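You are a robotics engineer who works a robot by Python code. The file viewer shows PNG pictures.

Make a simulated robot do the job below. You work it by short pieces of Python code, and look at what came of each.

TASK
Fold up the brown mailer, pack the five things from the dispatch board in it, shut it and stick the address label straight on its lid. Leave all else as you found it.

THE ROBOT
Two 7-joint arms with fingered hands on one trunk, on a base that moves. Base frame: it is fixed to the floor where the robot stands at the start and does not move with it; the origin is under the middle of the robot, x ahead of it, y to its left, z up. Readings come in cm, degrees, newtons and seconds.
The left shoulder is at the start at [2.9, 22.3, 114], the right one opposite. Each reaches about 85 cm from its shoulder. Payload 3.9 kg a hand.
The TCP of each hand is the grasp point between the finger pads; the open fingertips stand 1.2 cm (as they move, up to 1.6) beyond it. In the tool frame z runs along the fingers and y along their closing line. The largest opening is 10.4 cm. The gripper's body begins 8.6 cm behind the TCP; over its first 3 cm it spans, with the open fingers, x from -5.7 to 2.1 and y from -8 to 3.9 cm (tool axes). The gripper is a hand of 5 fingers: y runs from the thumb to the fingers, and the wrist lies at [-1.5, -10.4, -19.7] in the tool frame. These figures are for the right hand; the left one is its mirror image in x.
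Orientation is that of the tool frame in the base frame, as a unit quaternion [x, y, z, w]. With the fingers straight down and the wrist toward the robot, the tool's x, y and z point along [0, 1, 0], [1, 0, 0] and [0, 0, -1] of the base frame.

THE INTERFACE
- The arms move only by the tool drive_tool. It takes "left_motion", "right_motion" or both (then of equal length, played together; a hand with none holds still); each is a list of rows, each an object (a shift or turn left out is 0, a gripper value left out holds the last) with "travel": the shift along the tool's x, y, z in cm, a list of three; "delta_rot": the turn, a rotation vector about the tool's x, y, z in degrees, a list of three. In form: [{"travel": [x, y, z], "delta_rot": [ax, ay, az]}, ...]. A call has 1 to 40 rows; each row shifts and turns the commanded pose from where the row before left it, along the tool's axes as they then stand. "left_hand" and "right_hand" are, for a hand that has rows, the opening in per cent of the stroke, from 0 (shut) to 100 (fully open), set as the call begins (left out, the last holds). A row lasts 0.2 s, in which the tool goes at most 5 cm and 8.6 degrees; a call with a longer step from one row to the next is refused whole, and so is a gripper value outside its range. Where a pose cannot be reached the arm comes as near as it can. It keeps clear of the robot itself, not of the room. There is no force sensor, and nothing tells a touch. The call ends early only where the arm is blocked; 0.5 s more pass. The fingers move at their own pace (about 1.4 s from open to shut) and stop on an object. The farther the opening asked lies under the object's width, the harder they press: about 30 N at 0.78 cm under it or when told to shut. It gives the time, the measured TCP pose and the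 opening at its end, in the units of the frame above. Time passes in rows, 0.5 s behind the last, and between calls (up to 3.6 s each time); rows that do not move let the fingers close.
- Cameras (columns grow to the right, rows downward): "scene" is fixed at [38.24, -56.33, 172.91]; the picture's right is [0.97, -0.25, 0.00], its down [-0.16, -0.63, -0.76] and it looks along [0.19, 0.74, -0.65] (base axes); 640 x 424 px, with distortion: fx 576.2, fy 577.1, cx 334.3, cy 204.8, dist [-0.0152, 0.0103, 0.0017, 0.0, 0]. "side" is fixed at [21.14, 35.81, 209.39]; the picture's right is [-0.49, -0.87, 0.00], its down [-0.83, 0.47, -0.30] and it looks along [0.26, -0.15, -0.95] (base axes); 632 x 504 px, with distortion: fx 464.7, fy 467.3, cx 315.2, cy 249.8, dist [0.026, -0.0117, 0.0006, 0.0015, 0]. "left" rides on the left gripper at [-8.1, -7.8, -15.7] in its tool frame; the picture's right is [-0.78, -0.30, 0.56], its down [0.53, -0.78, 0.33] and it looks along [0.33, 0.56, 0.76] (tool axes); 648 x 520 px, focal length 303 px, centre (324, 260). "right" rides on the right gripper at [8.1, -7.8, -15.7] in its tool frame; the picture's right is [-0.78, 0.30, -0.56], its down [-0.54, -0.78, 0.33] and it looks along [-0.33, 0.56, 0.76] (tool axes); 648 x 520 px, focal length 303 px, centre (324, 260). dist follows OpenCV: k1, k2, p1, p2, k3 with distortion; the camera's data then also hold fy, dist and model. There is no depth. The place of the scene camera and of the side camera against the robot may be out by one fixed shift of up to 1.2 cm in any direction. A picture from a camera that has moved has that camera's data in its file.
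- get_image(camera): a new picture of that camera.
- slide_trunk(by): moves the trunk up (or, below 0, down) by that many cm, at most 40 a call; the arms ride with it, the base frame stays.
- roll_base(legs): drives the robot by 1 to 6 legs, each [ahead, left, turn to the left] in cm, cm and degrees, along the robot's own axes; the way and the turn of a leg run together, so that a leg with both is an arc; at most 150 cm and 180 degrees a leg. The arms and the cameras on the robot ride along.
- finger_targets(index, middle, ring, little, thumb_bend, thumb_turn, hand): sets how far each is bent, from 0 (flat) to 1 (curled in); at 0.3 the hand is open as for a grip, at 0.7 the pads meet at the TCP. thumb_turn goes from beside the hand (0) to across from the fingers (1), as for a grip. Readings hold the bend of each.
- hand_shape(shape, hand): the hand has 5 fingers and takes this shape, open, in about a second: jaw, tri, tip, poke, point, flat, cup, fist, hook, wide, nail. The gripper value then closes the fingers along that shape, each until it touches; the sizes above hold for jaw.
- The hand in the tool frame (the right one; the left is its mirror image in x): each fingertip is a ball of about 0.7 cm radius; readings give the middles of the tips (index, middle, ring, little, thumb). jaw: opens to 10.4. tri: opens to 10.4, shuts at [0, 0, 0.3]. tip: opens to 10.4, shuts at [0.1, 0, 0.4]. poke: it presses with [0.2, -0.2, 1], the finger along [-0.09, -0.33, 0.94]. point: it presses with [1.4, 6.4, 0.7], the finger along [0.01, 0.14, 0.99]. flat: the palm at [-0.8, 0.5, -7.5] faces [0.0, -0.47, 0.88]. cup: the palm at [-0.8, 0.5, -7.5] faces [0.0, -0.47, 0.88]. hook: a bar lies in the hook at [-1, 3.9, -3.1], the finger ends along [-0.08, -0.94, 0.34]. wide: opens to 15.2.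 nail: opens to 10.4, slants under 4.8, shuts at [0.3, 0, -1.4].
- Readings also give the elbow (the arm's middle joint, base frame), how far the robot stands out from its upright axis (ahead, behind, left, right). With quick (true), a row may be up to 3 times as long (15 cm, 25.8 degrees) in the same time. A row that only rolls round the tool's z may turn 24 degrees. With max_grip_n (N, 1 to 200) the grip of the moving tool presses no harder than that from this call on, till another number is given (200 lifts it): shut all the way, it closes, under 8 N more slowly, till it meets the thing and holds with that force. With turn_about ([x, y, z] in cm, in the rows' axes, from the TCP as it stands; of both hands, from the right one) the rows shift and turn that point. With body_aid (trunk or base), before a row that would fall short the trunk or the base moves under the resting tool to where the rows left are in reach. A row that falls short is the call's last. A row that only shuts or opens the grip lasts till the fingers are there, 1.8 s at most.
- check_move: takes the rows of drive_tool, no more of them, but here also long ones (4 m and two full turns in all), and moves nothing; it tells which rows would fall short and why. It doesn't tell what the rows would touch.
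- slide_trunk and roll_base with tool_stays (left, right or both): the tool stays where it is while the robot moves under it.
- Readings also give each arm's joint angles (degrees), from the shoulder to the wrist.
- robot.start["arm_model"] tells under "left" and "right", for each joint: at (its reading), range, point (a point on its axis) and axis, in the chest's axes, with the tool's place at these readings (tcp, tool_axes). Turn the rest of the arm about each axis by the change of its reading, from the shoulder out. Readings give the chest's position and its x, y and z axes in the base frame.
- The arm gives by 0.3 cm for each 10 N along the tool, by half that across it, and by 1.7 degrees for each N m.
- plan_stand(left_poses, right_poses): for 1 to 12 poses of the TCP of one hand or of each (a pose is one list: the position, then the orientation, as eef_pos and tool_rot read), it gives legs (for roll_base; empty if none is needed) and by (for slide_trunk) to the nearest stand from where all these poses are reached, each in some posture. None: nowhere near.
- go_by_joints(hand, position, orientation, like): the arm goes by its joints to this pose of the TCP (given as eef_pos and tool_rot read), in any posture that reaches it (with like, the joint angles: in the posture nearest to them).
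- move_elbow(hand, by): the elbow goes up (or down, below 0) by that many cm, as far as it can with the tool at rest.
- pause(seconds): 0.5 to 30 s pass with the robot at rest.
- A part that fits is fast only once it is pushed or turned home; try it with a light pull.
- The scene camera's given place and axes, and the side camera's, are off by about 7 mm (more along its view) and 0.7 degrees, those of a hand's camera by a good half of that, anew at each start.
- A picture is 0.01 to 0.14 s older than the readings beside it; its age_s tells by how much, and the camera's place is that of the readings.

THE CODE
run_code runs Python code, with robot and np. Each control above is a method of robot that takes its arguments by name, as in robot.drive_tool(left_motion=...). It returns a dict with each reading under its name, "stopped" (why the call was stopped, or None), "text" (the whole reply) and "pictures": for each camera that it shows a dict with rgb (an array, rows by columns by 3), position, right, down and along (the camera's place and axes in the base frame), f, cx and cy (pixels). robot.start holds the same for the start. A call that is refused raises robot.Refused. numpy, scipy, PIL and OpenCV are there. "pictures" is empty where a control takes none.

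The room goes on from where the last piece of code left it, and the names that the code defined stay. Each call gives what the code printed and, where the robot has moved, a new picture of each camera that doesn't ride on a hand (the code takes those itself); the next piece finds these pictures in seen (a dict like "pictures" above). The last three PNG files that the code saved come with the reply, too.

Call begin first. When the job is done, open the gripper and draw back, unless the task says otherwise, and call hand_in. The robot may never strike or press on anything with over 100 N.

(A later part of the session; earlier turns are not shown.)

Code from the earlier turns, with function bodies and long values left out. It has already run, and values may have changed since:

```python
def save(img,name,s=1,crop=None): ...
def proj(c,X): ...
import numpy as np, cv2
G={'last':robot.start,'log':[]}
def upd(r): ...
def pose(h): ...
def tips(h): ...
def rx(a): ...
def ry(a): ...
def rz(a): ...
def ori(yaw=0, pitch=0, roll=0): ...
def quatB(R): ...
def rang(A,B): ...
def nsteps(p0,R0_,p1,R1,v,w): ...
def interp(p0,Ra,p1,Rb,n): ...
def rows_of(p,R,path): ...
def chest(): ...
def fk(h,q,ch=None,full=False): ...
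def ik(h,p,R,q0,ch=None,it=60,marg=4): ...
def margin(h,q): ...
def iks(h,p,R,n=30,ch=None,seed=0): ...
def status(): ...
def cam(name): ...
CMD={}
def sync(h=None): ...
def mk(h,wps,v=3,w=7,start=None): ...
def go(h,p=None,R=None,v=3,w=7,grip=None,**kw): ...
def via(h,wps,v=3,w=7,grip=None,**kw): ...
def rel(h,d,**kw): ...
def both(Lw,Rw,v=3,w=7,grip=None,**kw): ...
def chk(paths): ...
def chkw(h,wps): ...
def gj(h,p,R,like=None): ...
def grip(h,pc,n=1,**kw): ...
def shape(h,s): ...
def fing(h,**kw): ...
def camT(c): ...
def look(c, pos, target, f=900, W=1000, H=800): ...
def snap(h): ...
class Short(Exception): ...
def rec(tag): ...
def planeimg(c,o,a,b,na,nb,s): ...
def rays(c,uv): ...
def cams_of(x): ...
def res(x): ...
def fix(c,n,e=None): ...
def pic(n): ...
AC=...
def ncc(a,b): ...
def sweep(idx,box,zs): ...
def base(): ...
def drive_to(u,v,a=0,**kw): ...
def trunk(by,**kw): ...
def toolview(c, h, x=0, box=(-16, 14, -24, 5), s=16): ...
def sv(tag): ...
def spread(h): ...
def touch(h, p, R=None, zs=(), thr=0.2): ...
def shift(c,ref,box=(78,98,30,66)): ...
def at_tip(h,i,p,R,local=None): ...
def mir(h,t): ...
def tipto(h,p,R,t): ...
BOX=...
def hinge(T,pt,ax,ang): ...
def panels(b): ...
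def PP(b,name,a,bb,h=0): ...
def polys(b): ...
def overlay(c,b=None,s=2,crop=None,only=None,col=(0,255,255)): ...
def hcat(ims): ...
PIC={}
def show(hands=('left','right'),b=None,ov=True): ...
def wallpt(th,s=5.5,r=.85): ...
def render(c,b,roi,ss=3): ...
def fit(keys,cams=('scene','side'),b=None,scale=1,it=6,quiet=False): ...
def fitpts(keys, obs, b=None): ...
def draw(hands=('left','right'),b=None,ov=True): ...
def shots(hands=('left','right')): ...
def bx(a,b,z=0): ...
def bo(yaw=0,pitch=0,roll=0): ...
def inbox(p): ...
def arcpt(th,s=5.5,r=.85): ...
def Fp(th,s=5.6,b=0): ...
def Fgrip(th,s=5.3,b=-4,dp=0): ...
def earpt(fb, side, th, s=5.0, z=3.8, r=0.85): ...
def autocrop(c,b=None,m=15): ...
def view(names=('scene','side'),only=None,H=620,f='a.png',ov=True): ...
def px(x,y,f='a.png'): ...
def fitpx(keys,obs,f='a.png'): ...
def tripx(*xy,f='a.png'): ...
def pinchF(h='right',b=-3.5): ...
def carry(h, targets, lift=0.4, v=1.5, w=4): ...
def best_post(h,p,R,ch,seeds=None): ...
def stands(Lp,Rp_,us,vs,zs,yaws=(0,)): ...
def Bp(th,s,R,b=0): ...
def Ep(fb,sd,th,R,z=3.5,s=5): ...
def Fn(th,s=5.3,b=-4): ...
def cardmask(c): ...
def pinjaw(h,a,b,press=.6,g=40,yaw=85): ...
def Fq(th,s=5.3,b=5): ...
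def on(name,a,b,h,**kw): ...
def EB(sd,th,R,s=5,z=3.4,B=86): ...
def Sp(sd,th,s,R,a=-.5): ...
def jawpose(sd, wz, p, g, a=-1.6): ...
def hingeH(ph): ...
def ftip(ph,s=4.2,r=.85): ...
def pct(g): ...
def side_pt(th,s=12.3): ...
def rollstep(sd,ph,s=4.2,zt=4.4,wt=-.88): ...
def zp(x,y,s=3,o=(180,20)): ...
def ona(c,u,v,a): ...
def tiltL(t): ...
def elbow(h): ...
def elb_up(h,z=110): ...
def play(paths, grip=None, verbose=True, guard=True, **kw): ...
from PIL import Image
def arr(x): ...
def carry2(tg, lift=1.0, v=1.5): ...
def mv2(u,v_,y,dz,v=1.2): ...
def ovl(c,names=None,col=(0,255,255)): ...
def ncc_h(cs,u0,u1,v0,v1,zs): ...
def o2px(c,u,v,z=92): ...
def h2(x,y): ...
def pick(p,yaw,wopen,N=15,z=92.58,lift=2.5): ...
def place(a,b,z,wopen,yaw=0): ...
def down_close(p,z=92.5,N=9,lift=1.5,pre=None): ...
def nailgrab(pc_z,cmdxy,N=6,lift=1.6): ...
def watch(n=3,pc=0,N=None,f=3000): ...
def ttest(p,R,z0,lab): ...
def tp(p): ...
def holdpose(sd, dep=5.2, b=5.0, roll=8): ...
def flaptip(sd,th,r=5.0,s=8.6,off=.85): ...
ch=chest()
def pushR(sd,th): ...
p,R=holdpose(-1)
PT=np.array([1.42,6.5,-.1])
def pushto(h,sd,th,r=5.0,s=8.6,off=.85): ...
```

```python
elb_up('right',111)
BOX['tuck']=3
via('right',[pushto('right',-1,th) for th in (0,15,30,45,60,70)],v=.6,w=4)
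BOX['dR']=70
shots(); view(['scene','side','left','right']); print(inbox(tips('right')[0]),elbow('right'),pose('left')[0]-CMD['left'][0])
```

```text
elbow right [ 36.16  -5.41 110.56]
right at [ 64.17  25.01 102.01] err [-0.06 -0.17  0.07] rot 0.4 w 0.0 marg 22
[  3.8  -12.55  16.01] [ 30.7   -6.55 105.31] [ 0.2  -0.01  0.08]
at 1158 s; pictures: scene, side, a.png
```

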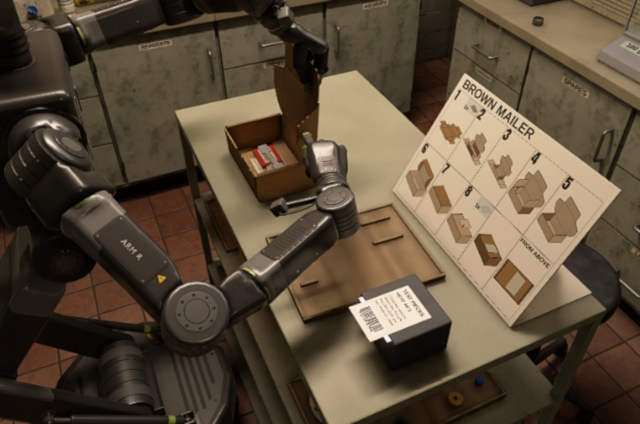

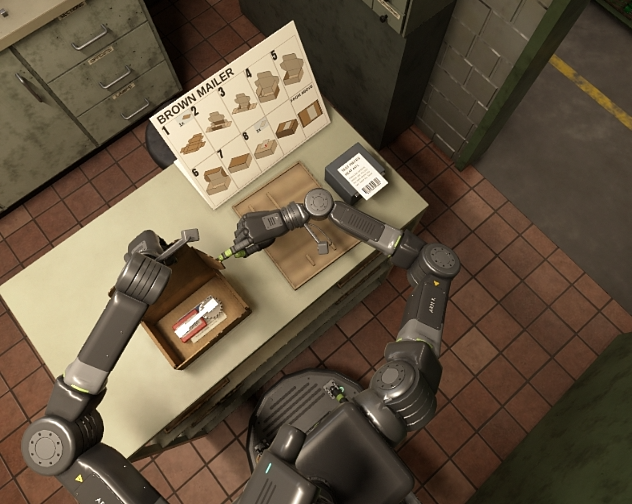

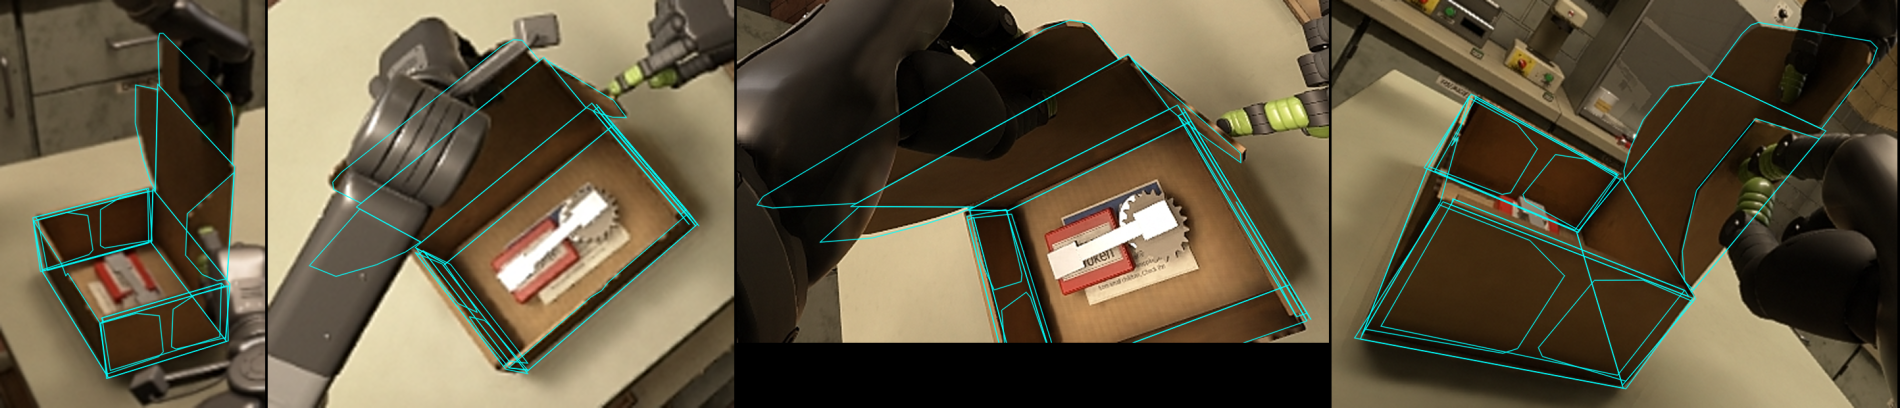

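```python
def foldto(h,sd,th0,th1,back=55,hold=4):
    ths=list(np.arange(th0,th1,15))+[th1]
    via(h,[pushto(h,sd,th) for th in ths],v=.6,w=4); grip(h,0,hold,verbose=False) if False else upd(robot.pause(seconds=1))
    k='dR' if sd<0 else 'dL'; BOX[k]=th1; shots(); view(['side','left' if sd<0 else 'right'],f='b.png')
    via(h,[pushto(h,sd,th) for th in list(np.arange(th1-15,back,-15))+[back]],v=.8,w=4)
    upd(robot.pause(seconds=1)); shots()
foldto('right',-1,85,125)
BOX['dR']=85
view(['side','left','right'])
```

```text
right at [ 63.38  29.67 102.09] err [ 0.12 -0.21  0.13] rot 0.6 w 9.6 marg 29
right at [ 64.91  24.26 102.04] err [-0.14  0.11  0.16] rot 0.3 w 9.61 marg 22
at 1166 s; pictures: scene, side, b.png, a.png
```

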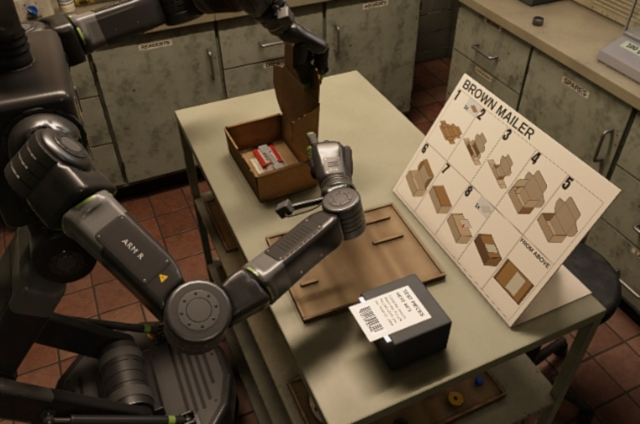

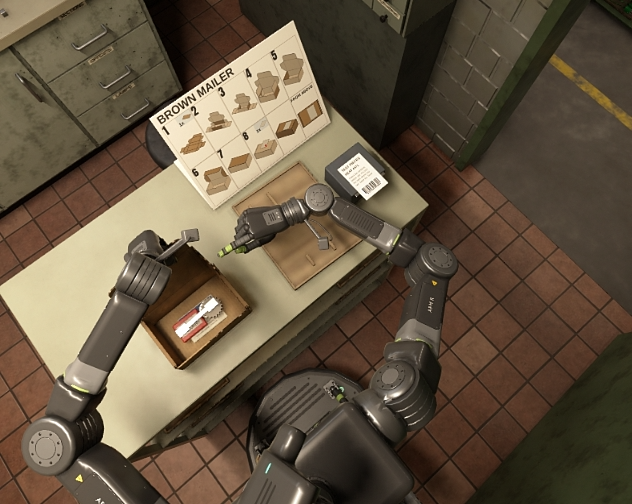

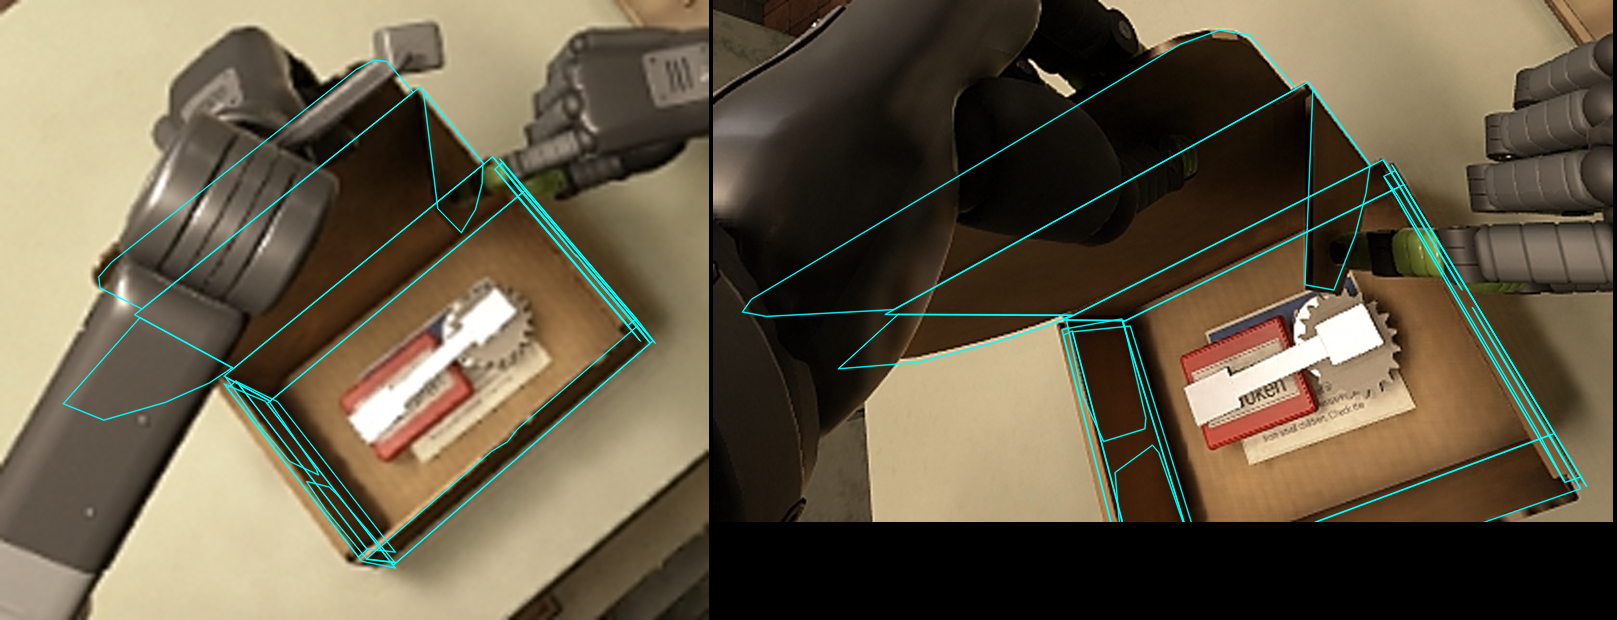

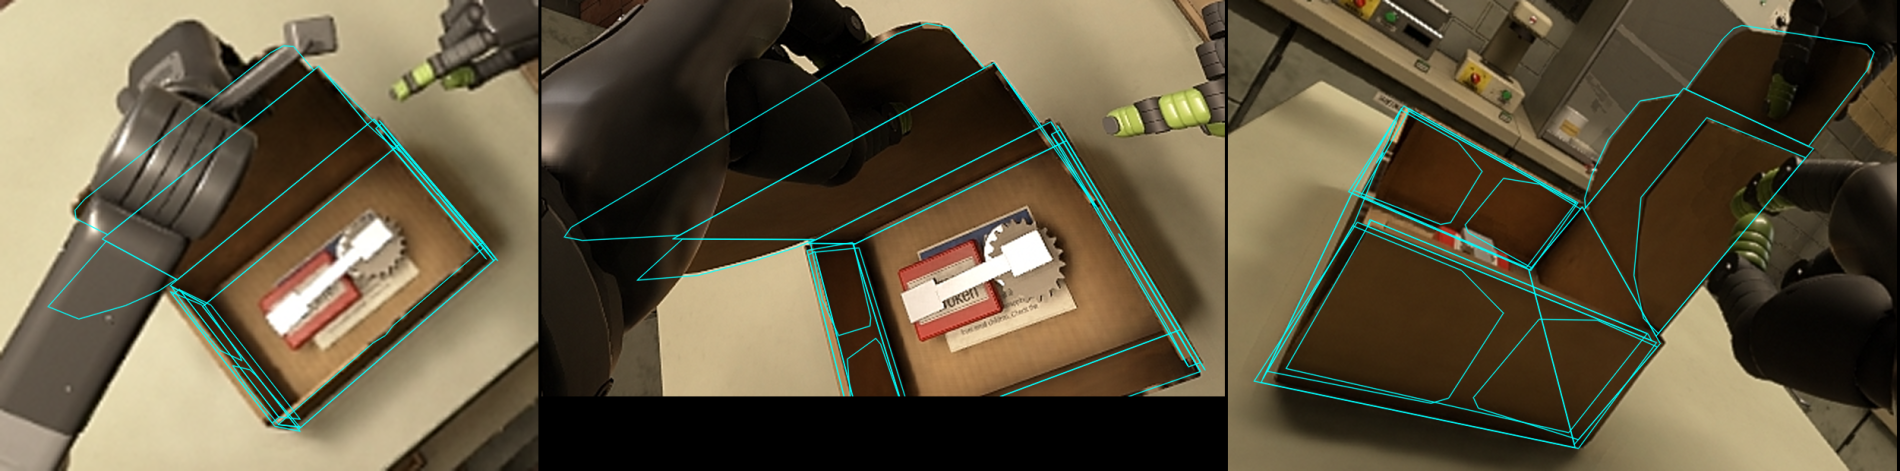

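```python
def gam(im,g=.55): return (255*(im/255.)**g).astype(np.uint8)
def flapview(cam_,sd,angs=(80,90,100),f=1500,name='a.png'):
    k='dR' if sd<0 else 'dL'; c=PIC[cam_]
    Lk=look(c,None,PP(dict(BOX,**{k:90}),k,14.27+6,sd*13,0),f,800,900); im=gam(Lk['rgb']); im2=im.copy()
    for a_,col in zip(angs,[(255,0,0),(0,255,255),(0,255,0)]):
        X=polys(dict(BOX,**{k:a_}))[k]; cv2.polylines(im2,[np.round(proj(Lk,X)*16).astype(np.int32)],True,col,1,cv2.LINE_AA,4)
    for kk in ('lid','pR' if sd<0 else 'pL'):
        cv2.polylines(im2,[np.round(proj(Lk,polys(BOX)[kk])*16).astype(np.int32)],True,(255,255,0),1,cv2.LINE_AA,4)
    save(np.hstack([im,im2]),name)
flapview('left',-1)
```

```text
at 1166 s; pictures: a.png
```

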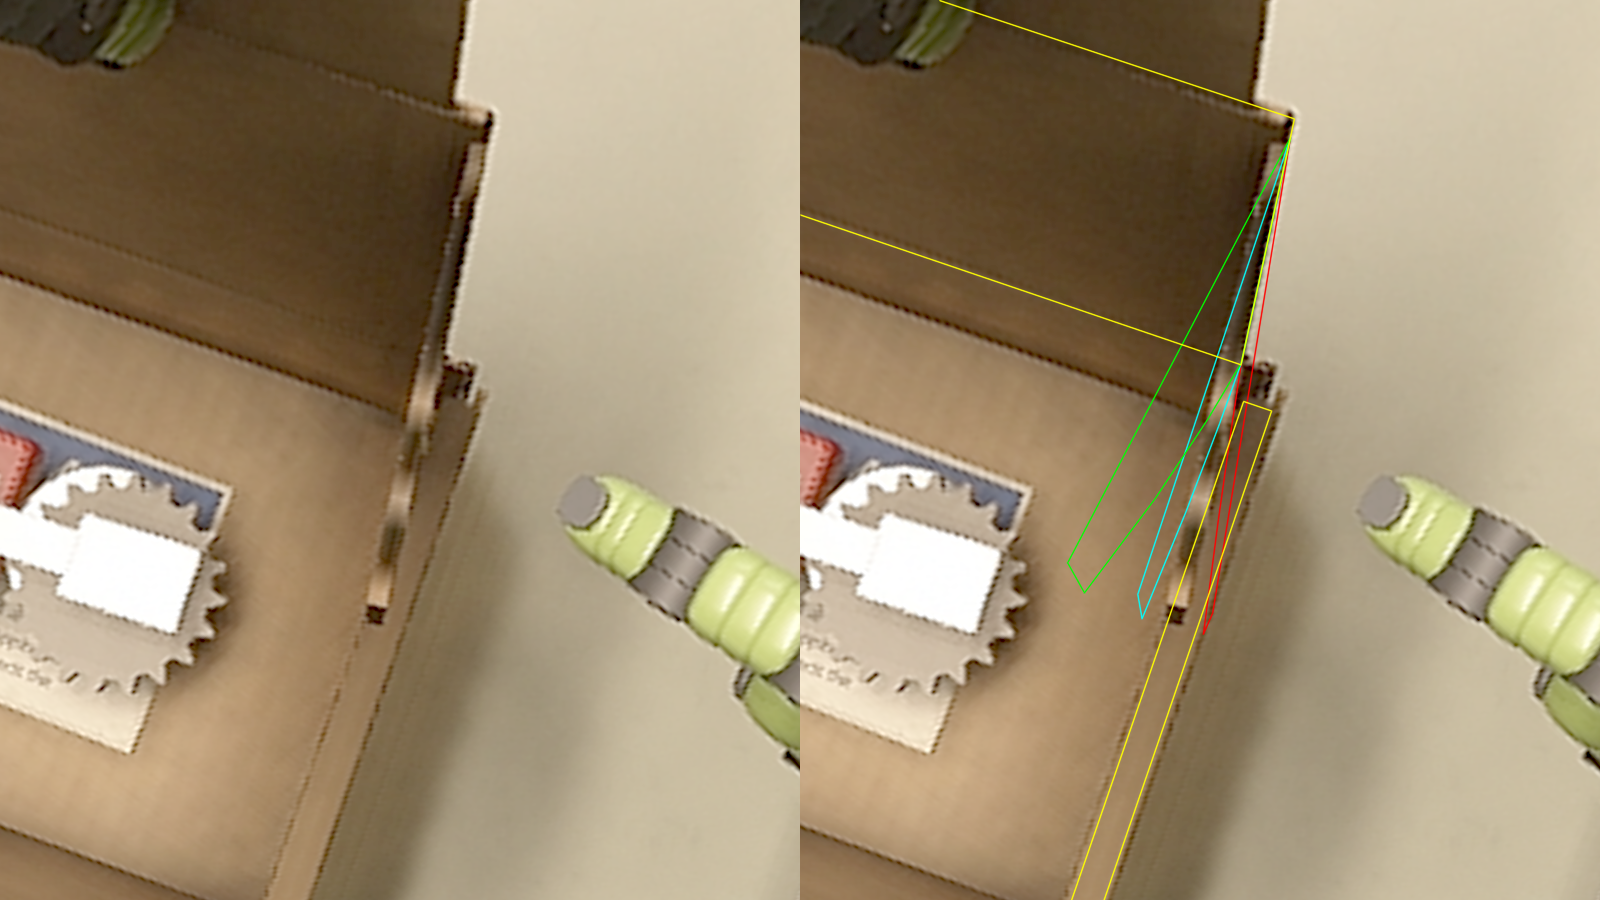

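```python
foldto('right',-1,70,136,back=65)
flapview('left',-1)
```

```text
right at [ 63.4   30.63 102.01] err [-0.2  -0.11  0.09] rot 0.4 w 9.6 marg 33
right at [ 64.36  24.86 101.96] err [-0.11  0.05  0.03] rot 0.1 w 9.59 marg 24
at 1176 s; pictures: scene, side, b.png, a.png
```

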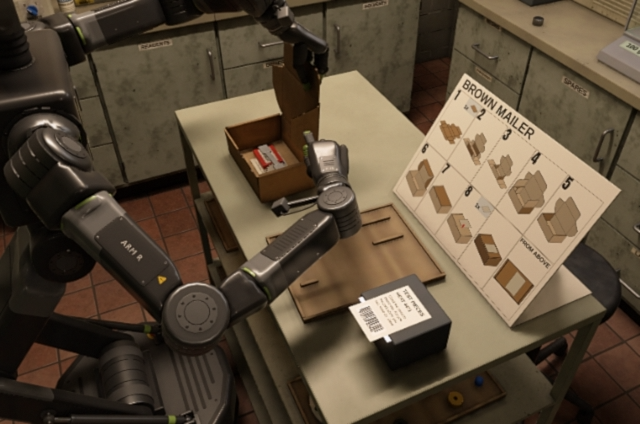

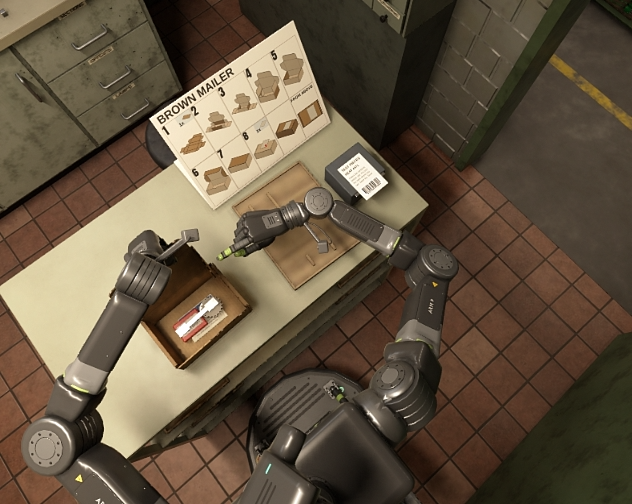

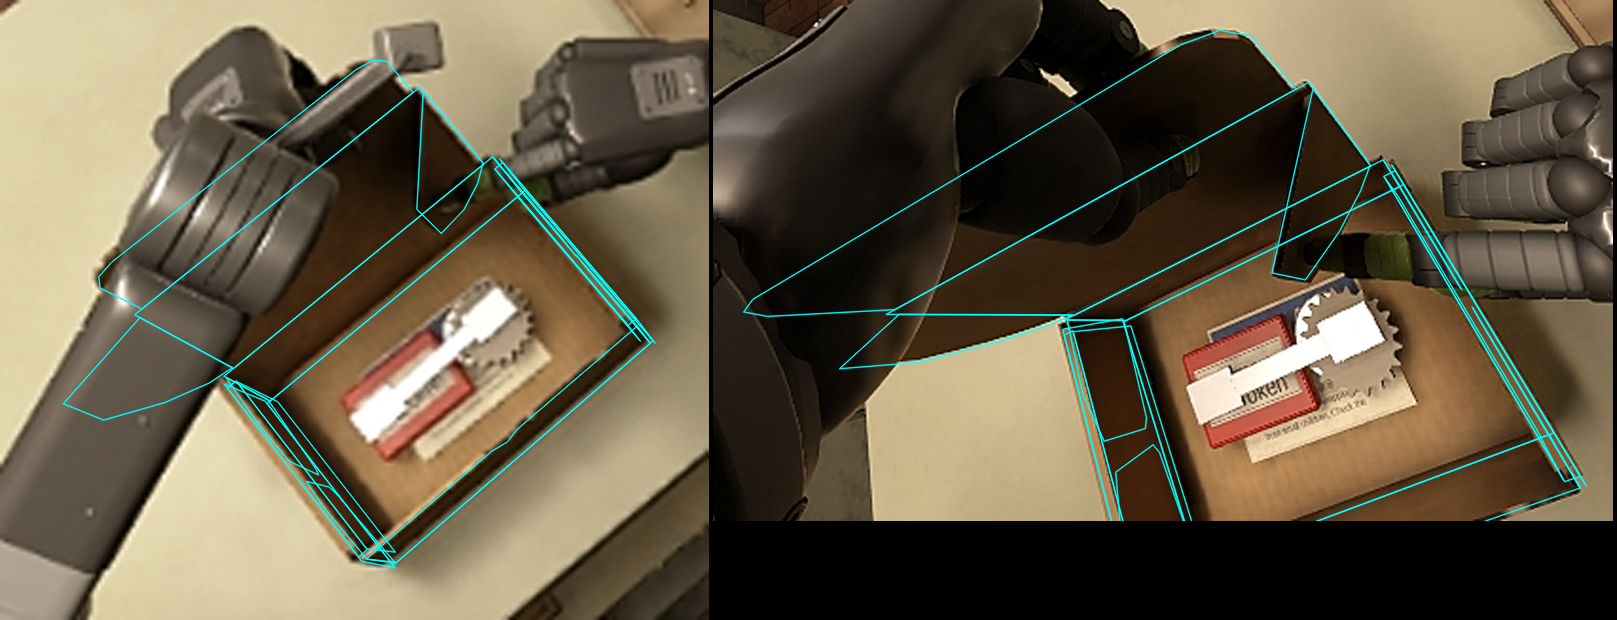

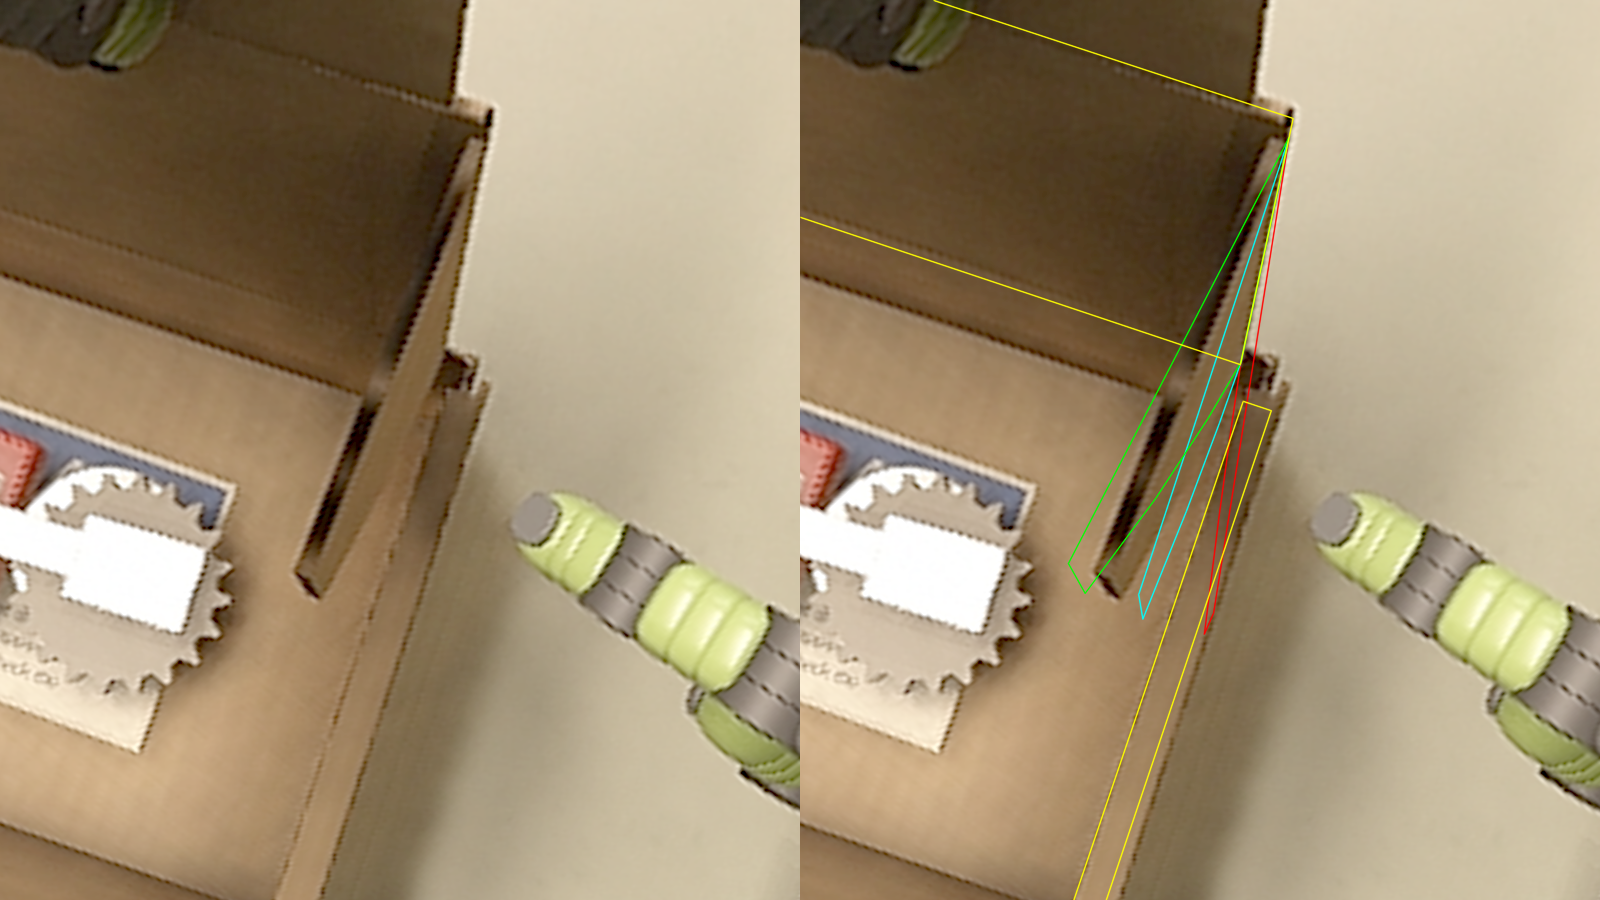

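```python
BOX['dR']=95
grip('left',45,4)
p,R=holdpose(-1)
go('left',p+[.8,.8,9],R,v=1.5)
via('left',[((62,60,122),ori(-25,0,0)),((60,69,109),bo(-60,30))],v=2.5)
shape('left','point')
via('right',[((60,17,108),bo(60,30))],v=2)
shape('right','jaw'); grip('right',45,2)
shots(); BOX['tuck']=1; fit(['u','v','yaw','lid','tuck'])
p,R=holdpose(1)
via('right',[((57,22,122),ori(25,0,0)),((60,40,123),ori(5,0,4)),(p+[.7,-.6,9],R)],v=2.5)
shots(); view(['scene','side','left','right']); status()
```

```text
left at [ 68.8   37.27 113.04] err [-0.02 -0.12  0.11] rot 0.2 w 4.49 marg 24
left at [ 69.55  37.78 122.1 ] err [ 0.1  -0.14  0.17] rot 0.3 w 4.49 marg 18
left at [ 60.1   68.96 109.05] err [ 0.1  -0.04  0.05] rot 0.4 w 4.49 marg 33
right at [ 59.75  16.88 108.25] err [-0.25 -0.12  0.25] rot 0.3 w 9.59 marg 35
right at [ 59.72  16.9  108.21] err [-0.28 -0.1   0.21] rot 0.3 w 4.7 marg 35
fit {'u': 59.88, 'v': 41.97, 'yaw': 1.78, 'lid': 0.5, 'tuck': -0.5} 14678
right at [ 69.17  46.66 121.86] err [ 0.04  0.02 -0.06] rot 0.5 w 4.68 marg 21
left p [ 60.2   69.   108.95] z [ 0.26 -0.43 -0.86] y [ 0.46 -0.73  0.5 ] w 9.6 q [ 48.2  80.2 -39.  108.1 130.9 -46.3 -48.7] elb [ 23.11  96.1  115.9 ]
right p [ 69.17  46.66 121.86] z [-0.08  0.13 -0.99] y [ 1.    0.03 -0.08] w 4.68 q [107.9   7.3 -71.1  71.4  72.6 -93.9  63.1] elb [ 48.44  17.   129.42]
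chest [ 13.59  42.15 119.53] robot [15.57 42.09] 10.0 trunk [-30.8, 8.3] t 1197.1
at 1197 s; pictures: scene, side, a.png
```

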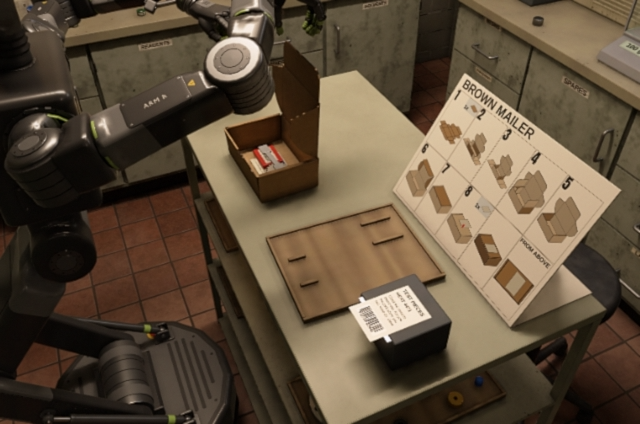

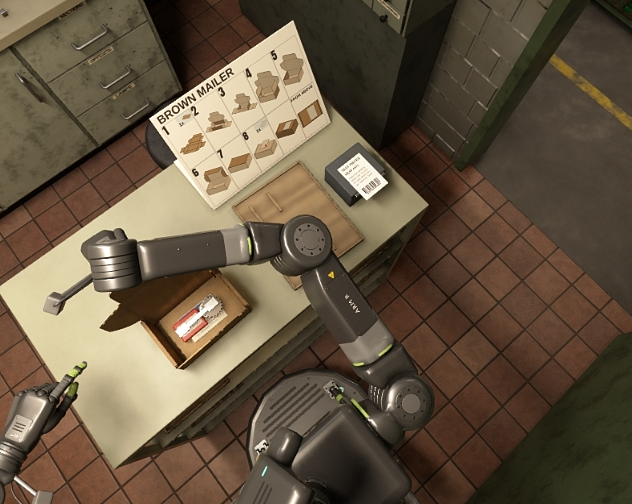

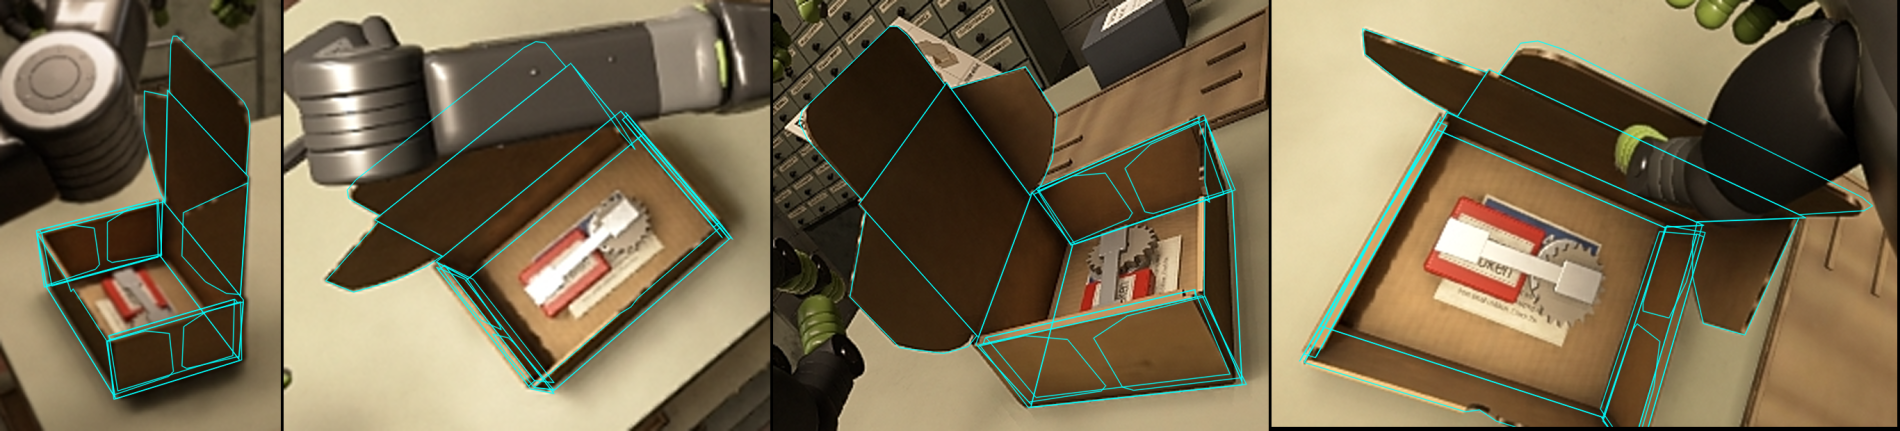

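```python
BOX['tuck']=1.5
p,R=holdpose(1)
go('right',p+[.1,0,0],R,v=1.2)
print(inbox(pose('right')[0]),inbox(p))
grip('right',12,4); grip('right',0,4,max_grip_n=20)
shots(); fit(['u','v','yaw'])
via('left',[pushto('left',1,-12,r=10),pushto('left',1,-18,r=5.2)],v=1.5,w=5)
elb_up('left',111)
shots(); view(['scene','side','left','right']); print(inbox(tips('left')[0]),elbow('left'))
```

```text
right at [ 68.34  47.3  113.2 ] err [-0.14  0.06  0.27] rot 0.2 w 4.68 marg 26
[ 8.62  5.06 22.65] [ 8.66  5.   22.38]
right at [ 68.35  47.3  113.23] err [-0.13  0.07  0.3 ] rot 0.2 w 1.26 marg 26
right at [ 68.34  47.31 113.18] err [-0.14  0.07  0.25] rot 0.4 w 0.02 marg 26
fit {'u': 59.88, 'v': 41.97, 'yaw': 1.78} 14031
left at [ 70.12  61.29 101.53] err [0.21 0.03 0.12] rot 0.1 w 9.6 marg 25
elbow left [ 34.75  90.39 109.98]
[10.59 14.64 15.53] [ 34.75  90.39 109.98]
at 1207 s; pictures: scene, side, a.png
```

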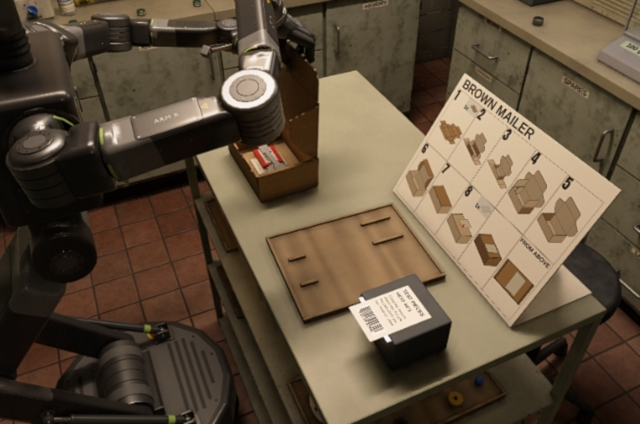

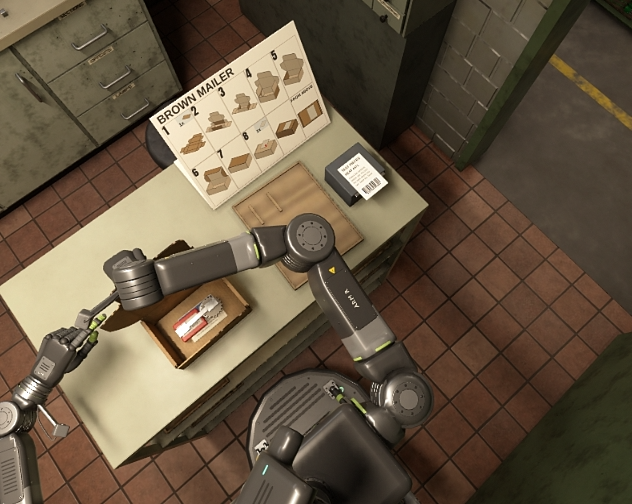

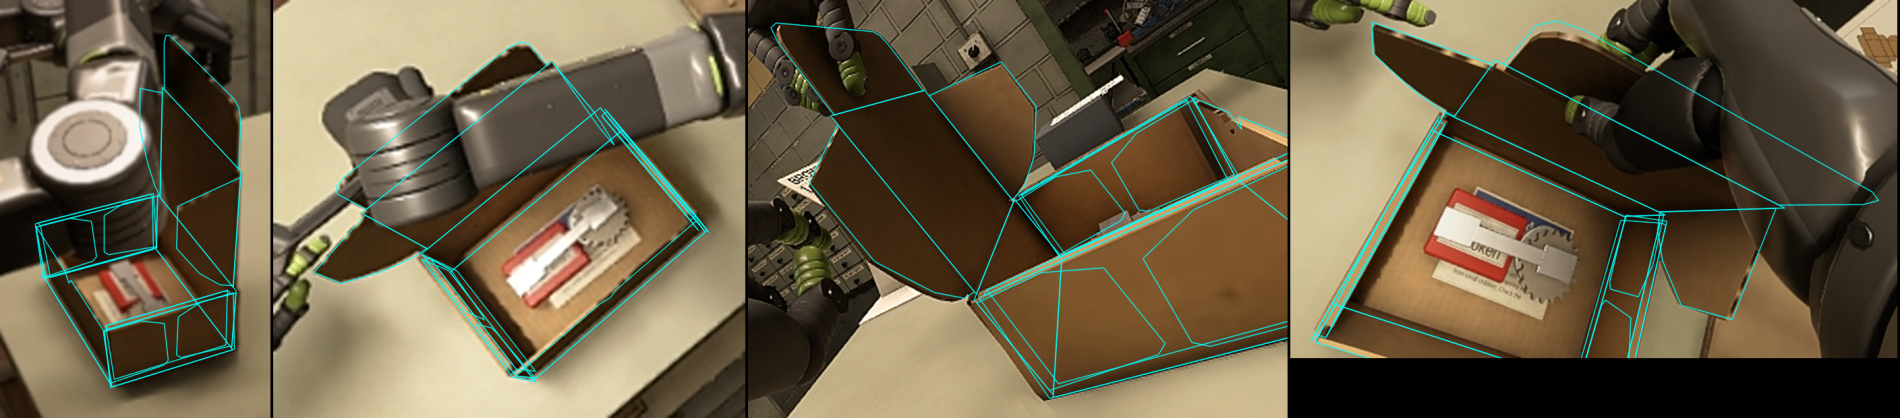

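```python
BOX['tuck']=4
foldto('left',1,0,133,back=65)
flapview('right',1)
```

```text
left at [ 62.89  53.55 102.03] err [0.12 0.05 0.1 ] rot 0.3 w 9.59 marg 33
left at [ 63.41  59.19 101.94] err [ 0.   -0.07  0.01] rot 0.2 w 0.0 marg 21
at 1220 s; pictures: scene, side, b.png, a.png
```

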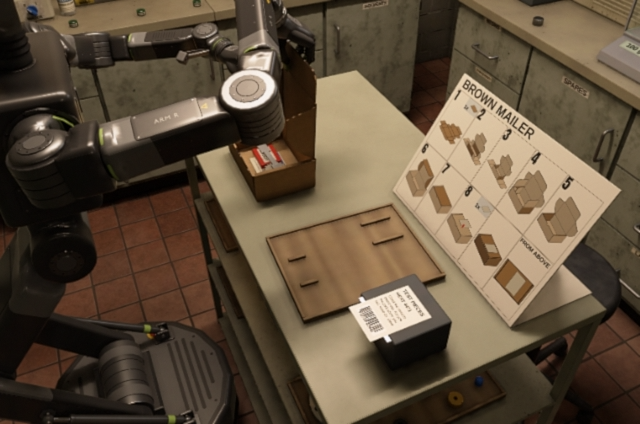

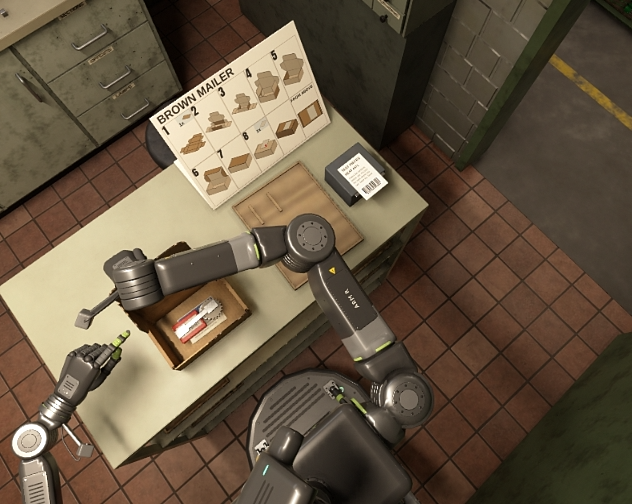

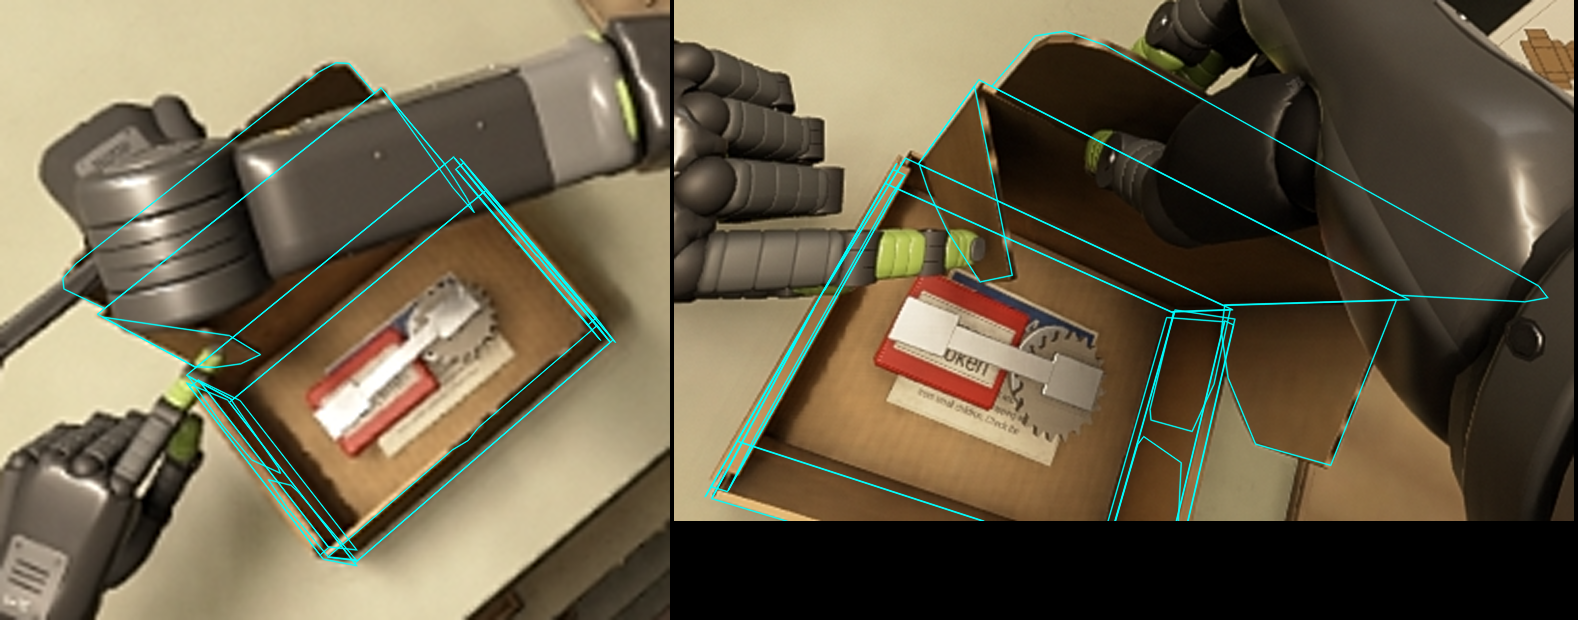

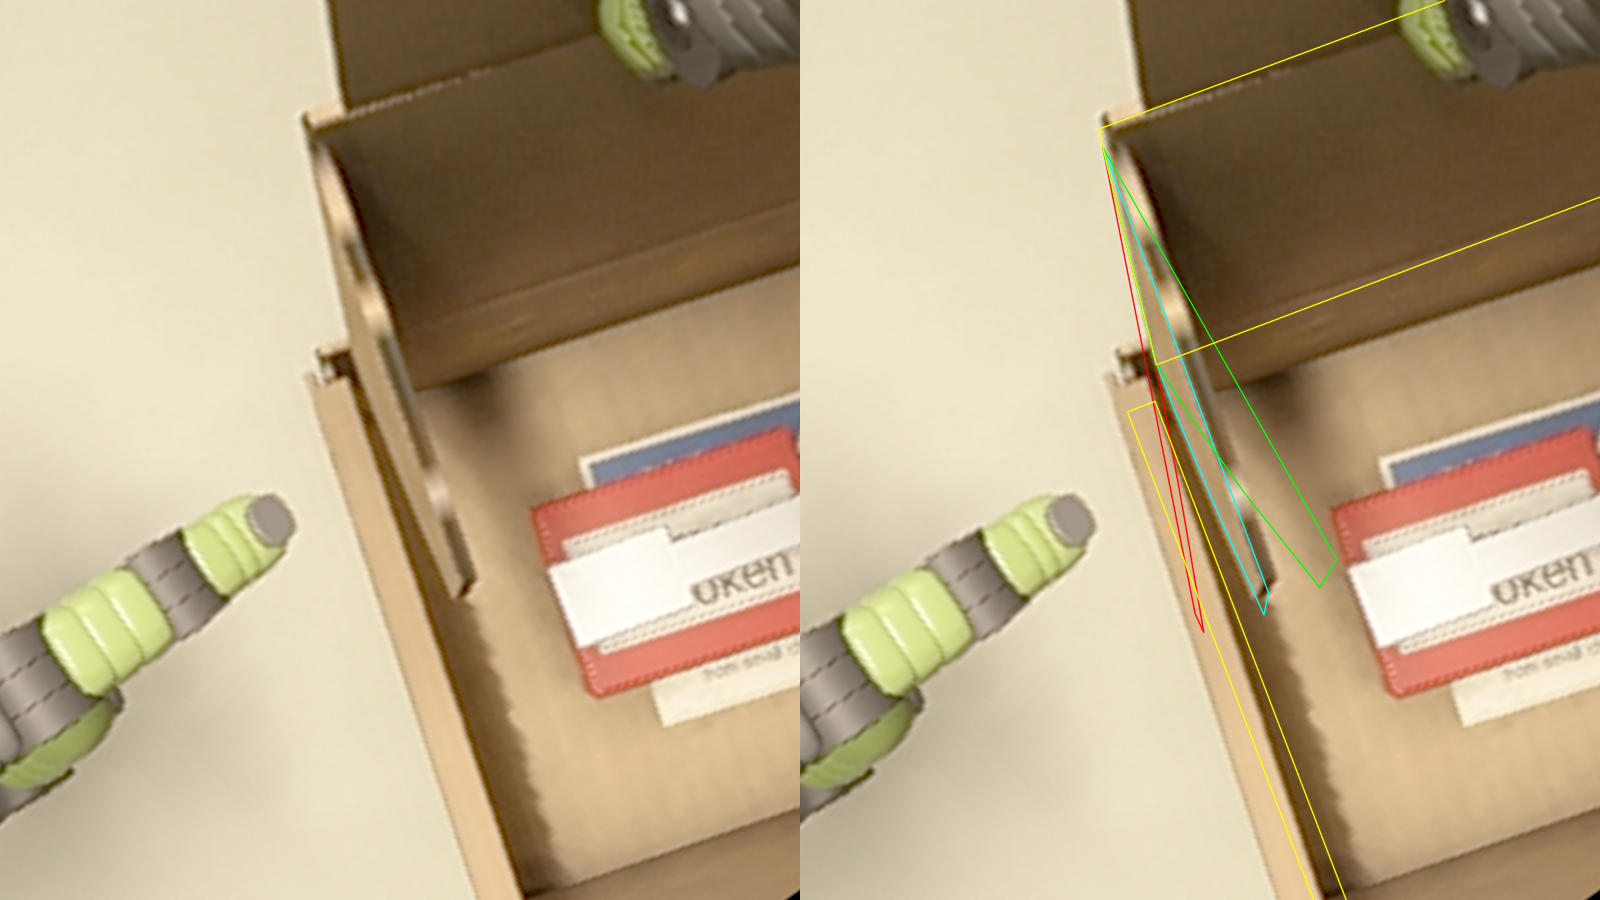

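```python
BOX['dL']=92
grip('right',45,4)
p,R=holdpose(1)
go('right',p+[.8,-.8,9],R,v=1.5)
via('right',[((60,34,123),ori(10,0,0)),((55,20,112),ori(35,10,0))],v=2.5)
shots(); BOX['tuck']=1; fit(['u','v','yaw','lid','tuck'])
view(['scene','side','left','right'])
PTL=PT*[-1,1,1]
def lidtip(al,s=9,b=7.2,off=.85):
    t=dict(BOX); t['lid']=180-BOX['B']-al
    return PP(t,'lid',14.27+s,b,-off)
def lidR(al): return bo(-(75+17*np.clip(al/80,0,1)),28+15*np.clip(al/80,0,1))
ch=chest()
for al in (105,90,60,30,3):
    R=lidR(al); q,e=best_post('left',lidtip(al)-R@PTL,R,ch); print(al,inbox(lidtip(al)).round(1),q.round(0),round(e,2),margin('left',q).min().round(0))
PKL=np.array([-.2,.3,.45])
for yaw,pit in((-95,20),(-95,35),(-100,30)):
    R=bo(yaw,pit); q,e=best_post('left',bx(8.1,7,4.5)-R@PKL,R,ch); print('poke',yaw,pit,q.round(0),round(e,2),margin('left',q).min().round(0))
    q,e=best_post('left',bx(8.1,7,4.5)-R@PTL,R,ch); print('point',yaw,pit,q.round(0),round(e,2),margin('left',q).min().round(0))
TH=np.array([0,-5.95,.2])
for yaw in (0,20,35):
  for a_,z_ in((-7,19.5),(-11,8.3),(-9.3,5),(-6.3,10.4)):
    R=bo(yaw,25); q,e=best_post('right',bx(a_,4,z_)-R@TH,R,ch); print('thumb',yaw,a_,q.round(0),round(e,2),margin('right',q).min().round(0))
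```

```text
right at [ 68.38  47.16 113.07] err [-0.1  -0.08  0.14] rot 0.2 w 4.67 marg 26
right at [ 69.07  46.44 122.05] err [-0.04 -0.    0.12] rot 0.0 w 4.67 marg 21
right at [ 54.91  19.89 112.09] err [-0.09 -0.11  0.09] rot 0.3 w 4.67 marg 14
fit {'u': 59.69, 'v': 42.1, 'yaw': 1.03, 'lid': 1.0, 'tuck': 0.5} 13692
105 [10.7  7.2 15.8] [ 63.  30. -45.  53. 132. -81. -81.] 0.0 32.0
90 [ 8.4  7.2 16.4] [ 58.  33. -39.  63. 128. -80. -76.] 0.0 35.0
60 [ 3.8  7.2 15.6] [ 50.  43. -39.  85. 127. -68. -68.] 0.0 37.0
30 [ 0.1  7.2 12.6] [ 50.  56. -51. 101. 128. -51. -64.] 0.0 36.0
3 [-1.4  7.2  8.7] [ 49.  62. -56. 109. 120. -41. -56.] 0.0 35.0
poke -95 20 [ 66.  32. -59.  70. 116. -72. -69.] 0.0 43.0
point -95 20 [ 62.  32. -51.  61. 113. -80. -77.] 0.0 35.0
poke -95 35 [ 60.  32. -55.  65. 129. -72. -81.] 0.0 35.0
point -95 35 [ 56.  28. -44.  51. 122. -83. -89.] 0.0 32.0
poke -100 30 [ 64.  30. -58.  61. 126. -78. -81.] 0.0 37.0
point -100 30 [ 64.  27. -56.  45. 126. -86. -92.] 0.0 29.0
thumb 0 -7 [ 103.   11.  -85.  121.   42. -108.   99.] 0.0 7.0
thumb 0 -11 [ 100.    5. -105.  128.   35. -108.  120.] 0.0 7.0
thumb 0 -9.3 [  39.    2.  -65.  124.  -22. -109.   55.] 0.0 6.0
thumb 0 -6.3 [  85.   11.  -89.  122.   23. -109.   97.] 0.01 6.0
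thumb 20 -7 [ 94.  18. -78. 125.  38. -92.  81.] 0.0 19.0
thumb 20 -11 [ 78.  17. -89. 133.  16. -97.  86.] 0.0 11.0
thumb 20 -9.3 [ 49.  14. -69. 129.  -1. -94.  58.] 0.0 15.0
thumb 20 -6.3 [ 77.  19. -81. 126.  19. -90.  77.] 0.0 18.0
thumb 35 -7 [ 73.  16. -58. 126.  35. -89.  52.] 0.0 18.0
thumb 35 -11 [ 54.  18. -66. 133.  14. -86.  52.] 0.0 11.0
thumb 35 -9.3 [ 65.  24. -82. 129.  13. -75.  66.] 0.0 15.0
thumb 35 -6.3 [ 77.  24. -80. 126.  25. -73.  67.] 0.0 18.0
at 1229 s; pictures: scene, side, a.png
```

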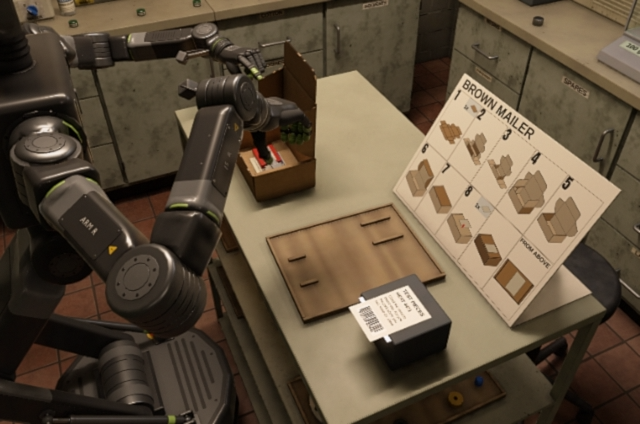

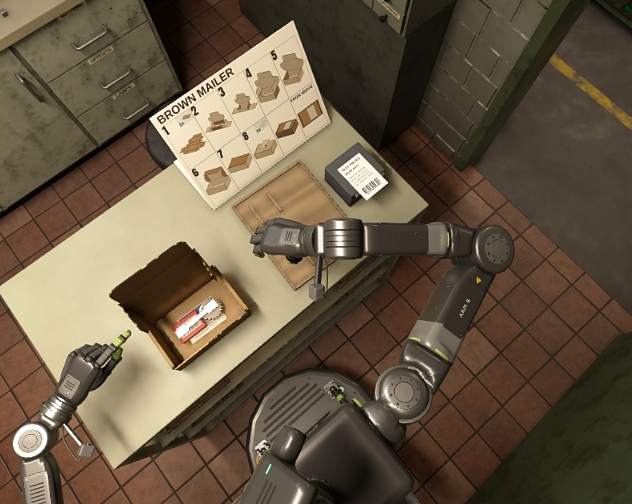

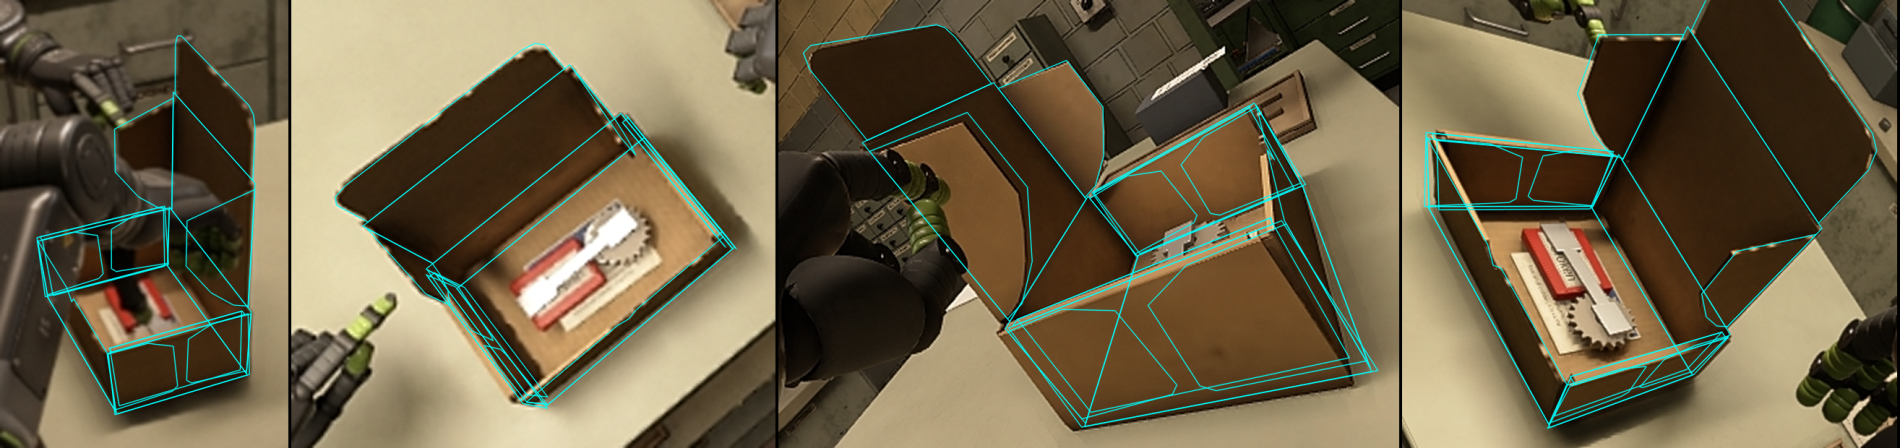

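```python
view(['left','right'],H=900,ov=False)
im=np.array(Image.open('a.png')); save(gam(im,.7),'a.png')
view(['side','scene'],H=900,ov=False,f='b.png')
im=np.array(Image.open('b.png')); save(gam(im,.7),'b.png')
```

```text
at 1229 s; pictures: a.png, b.png
```

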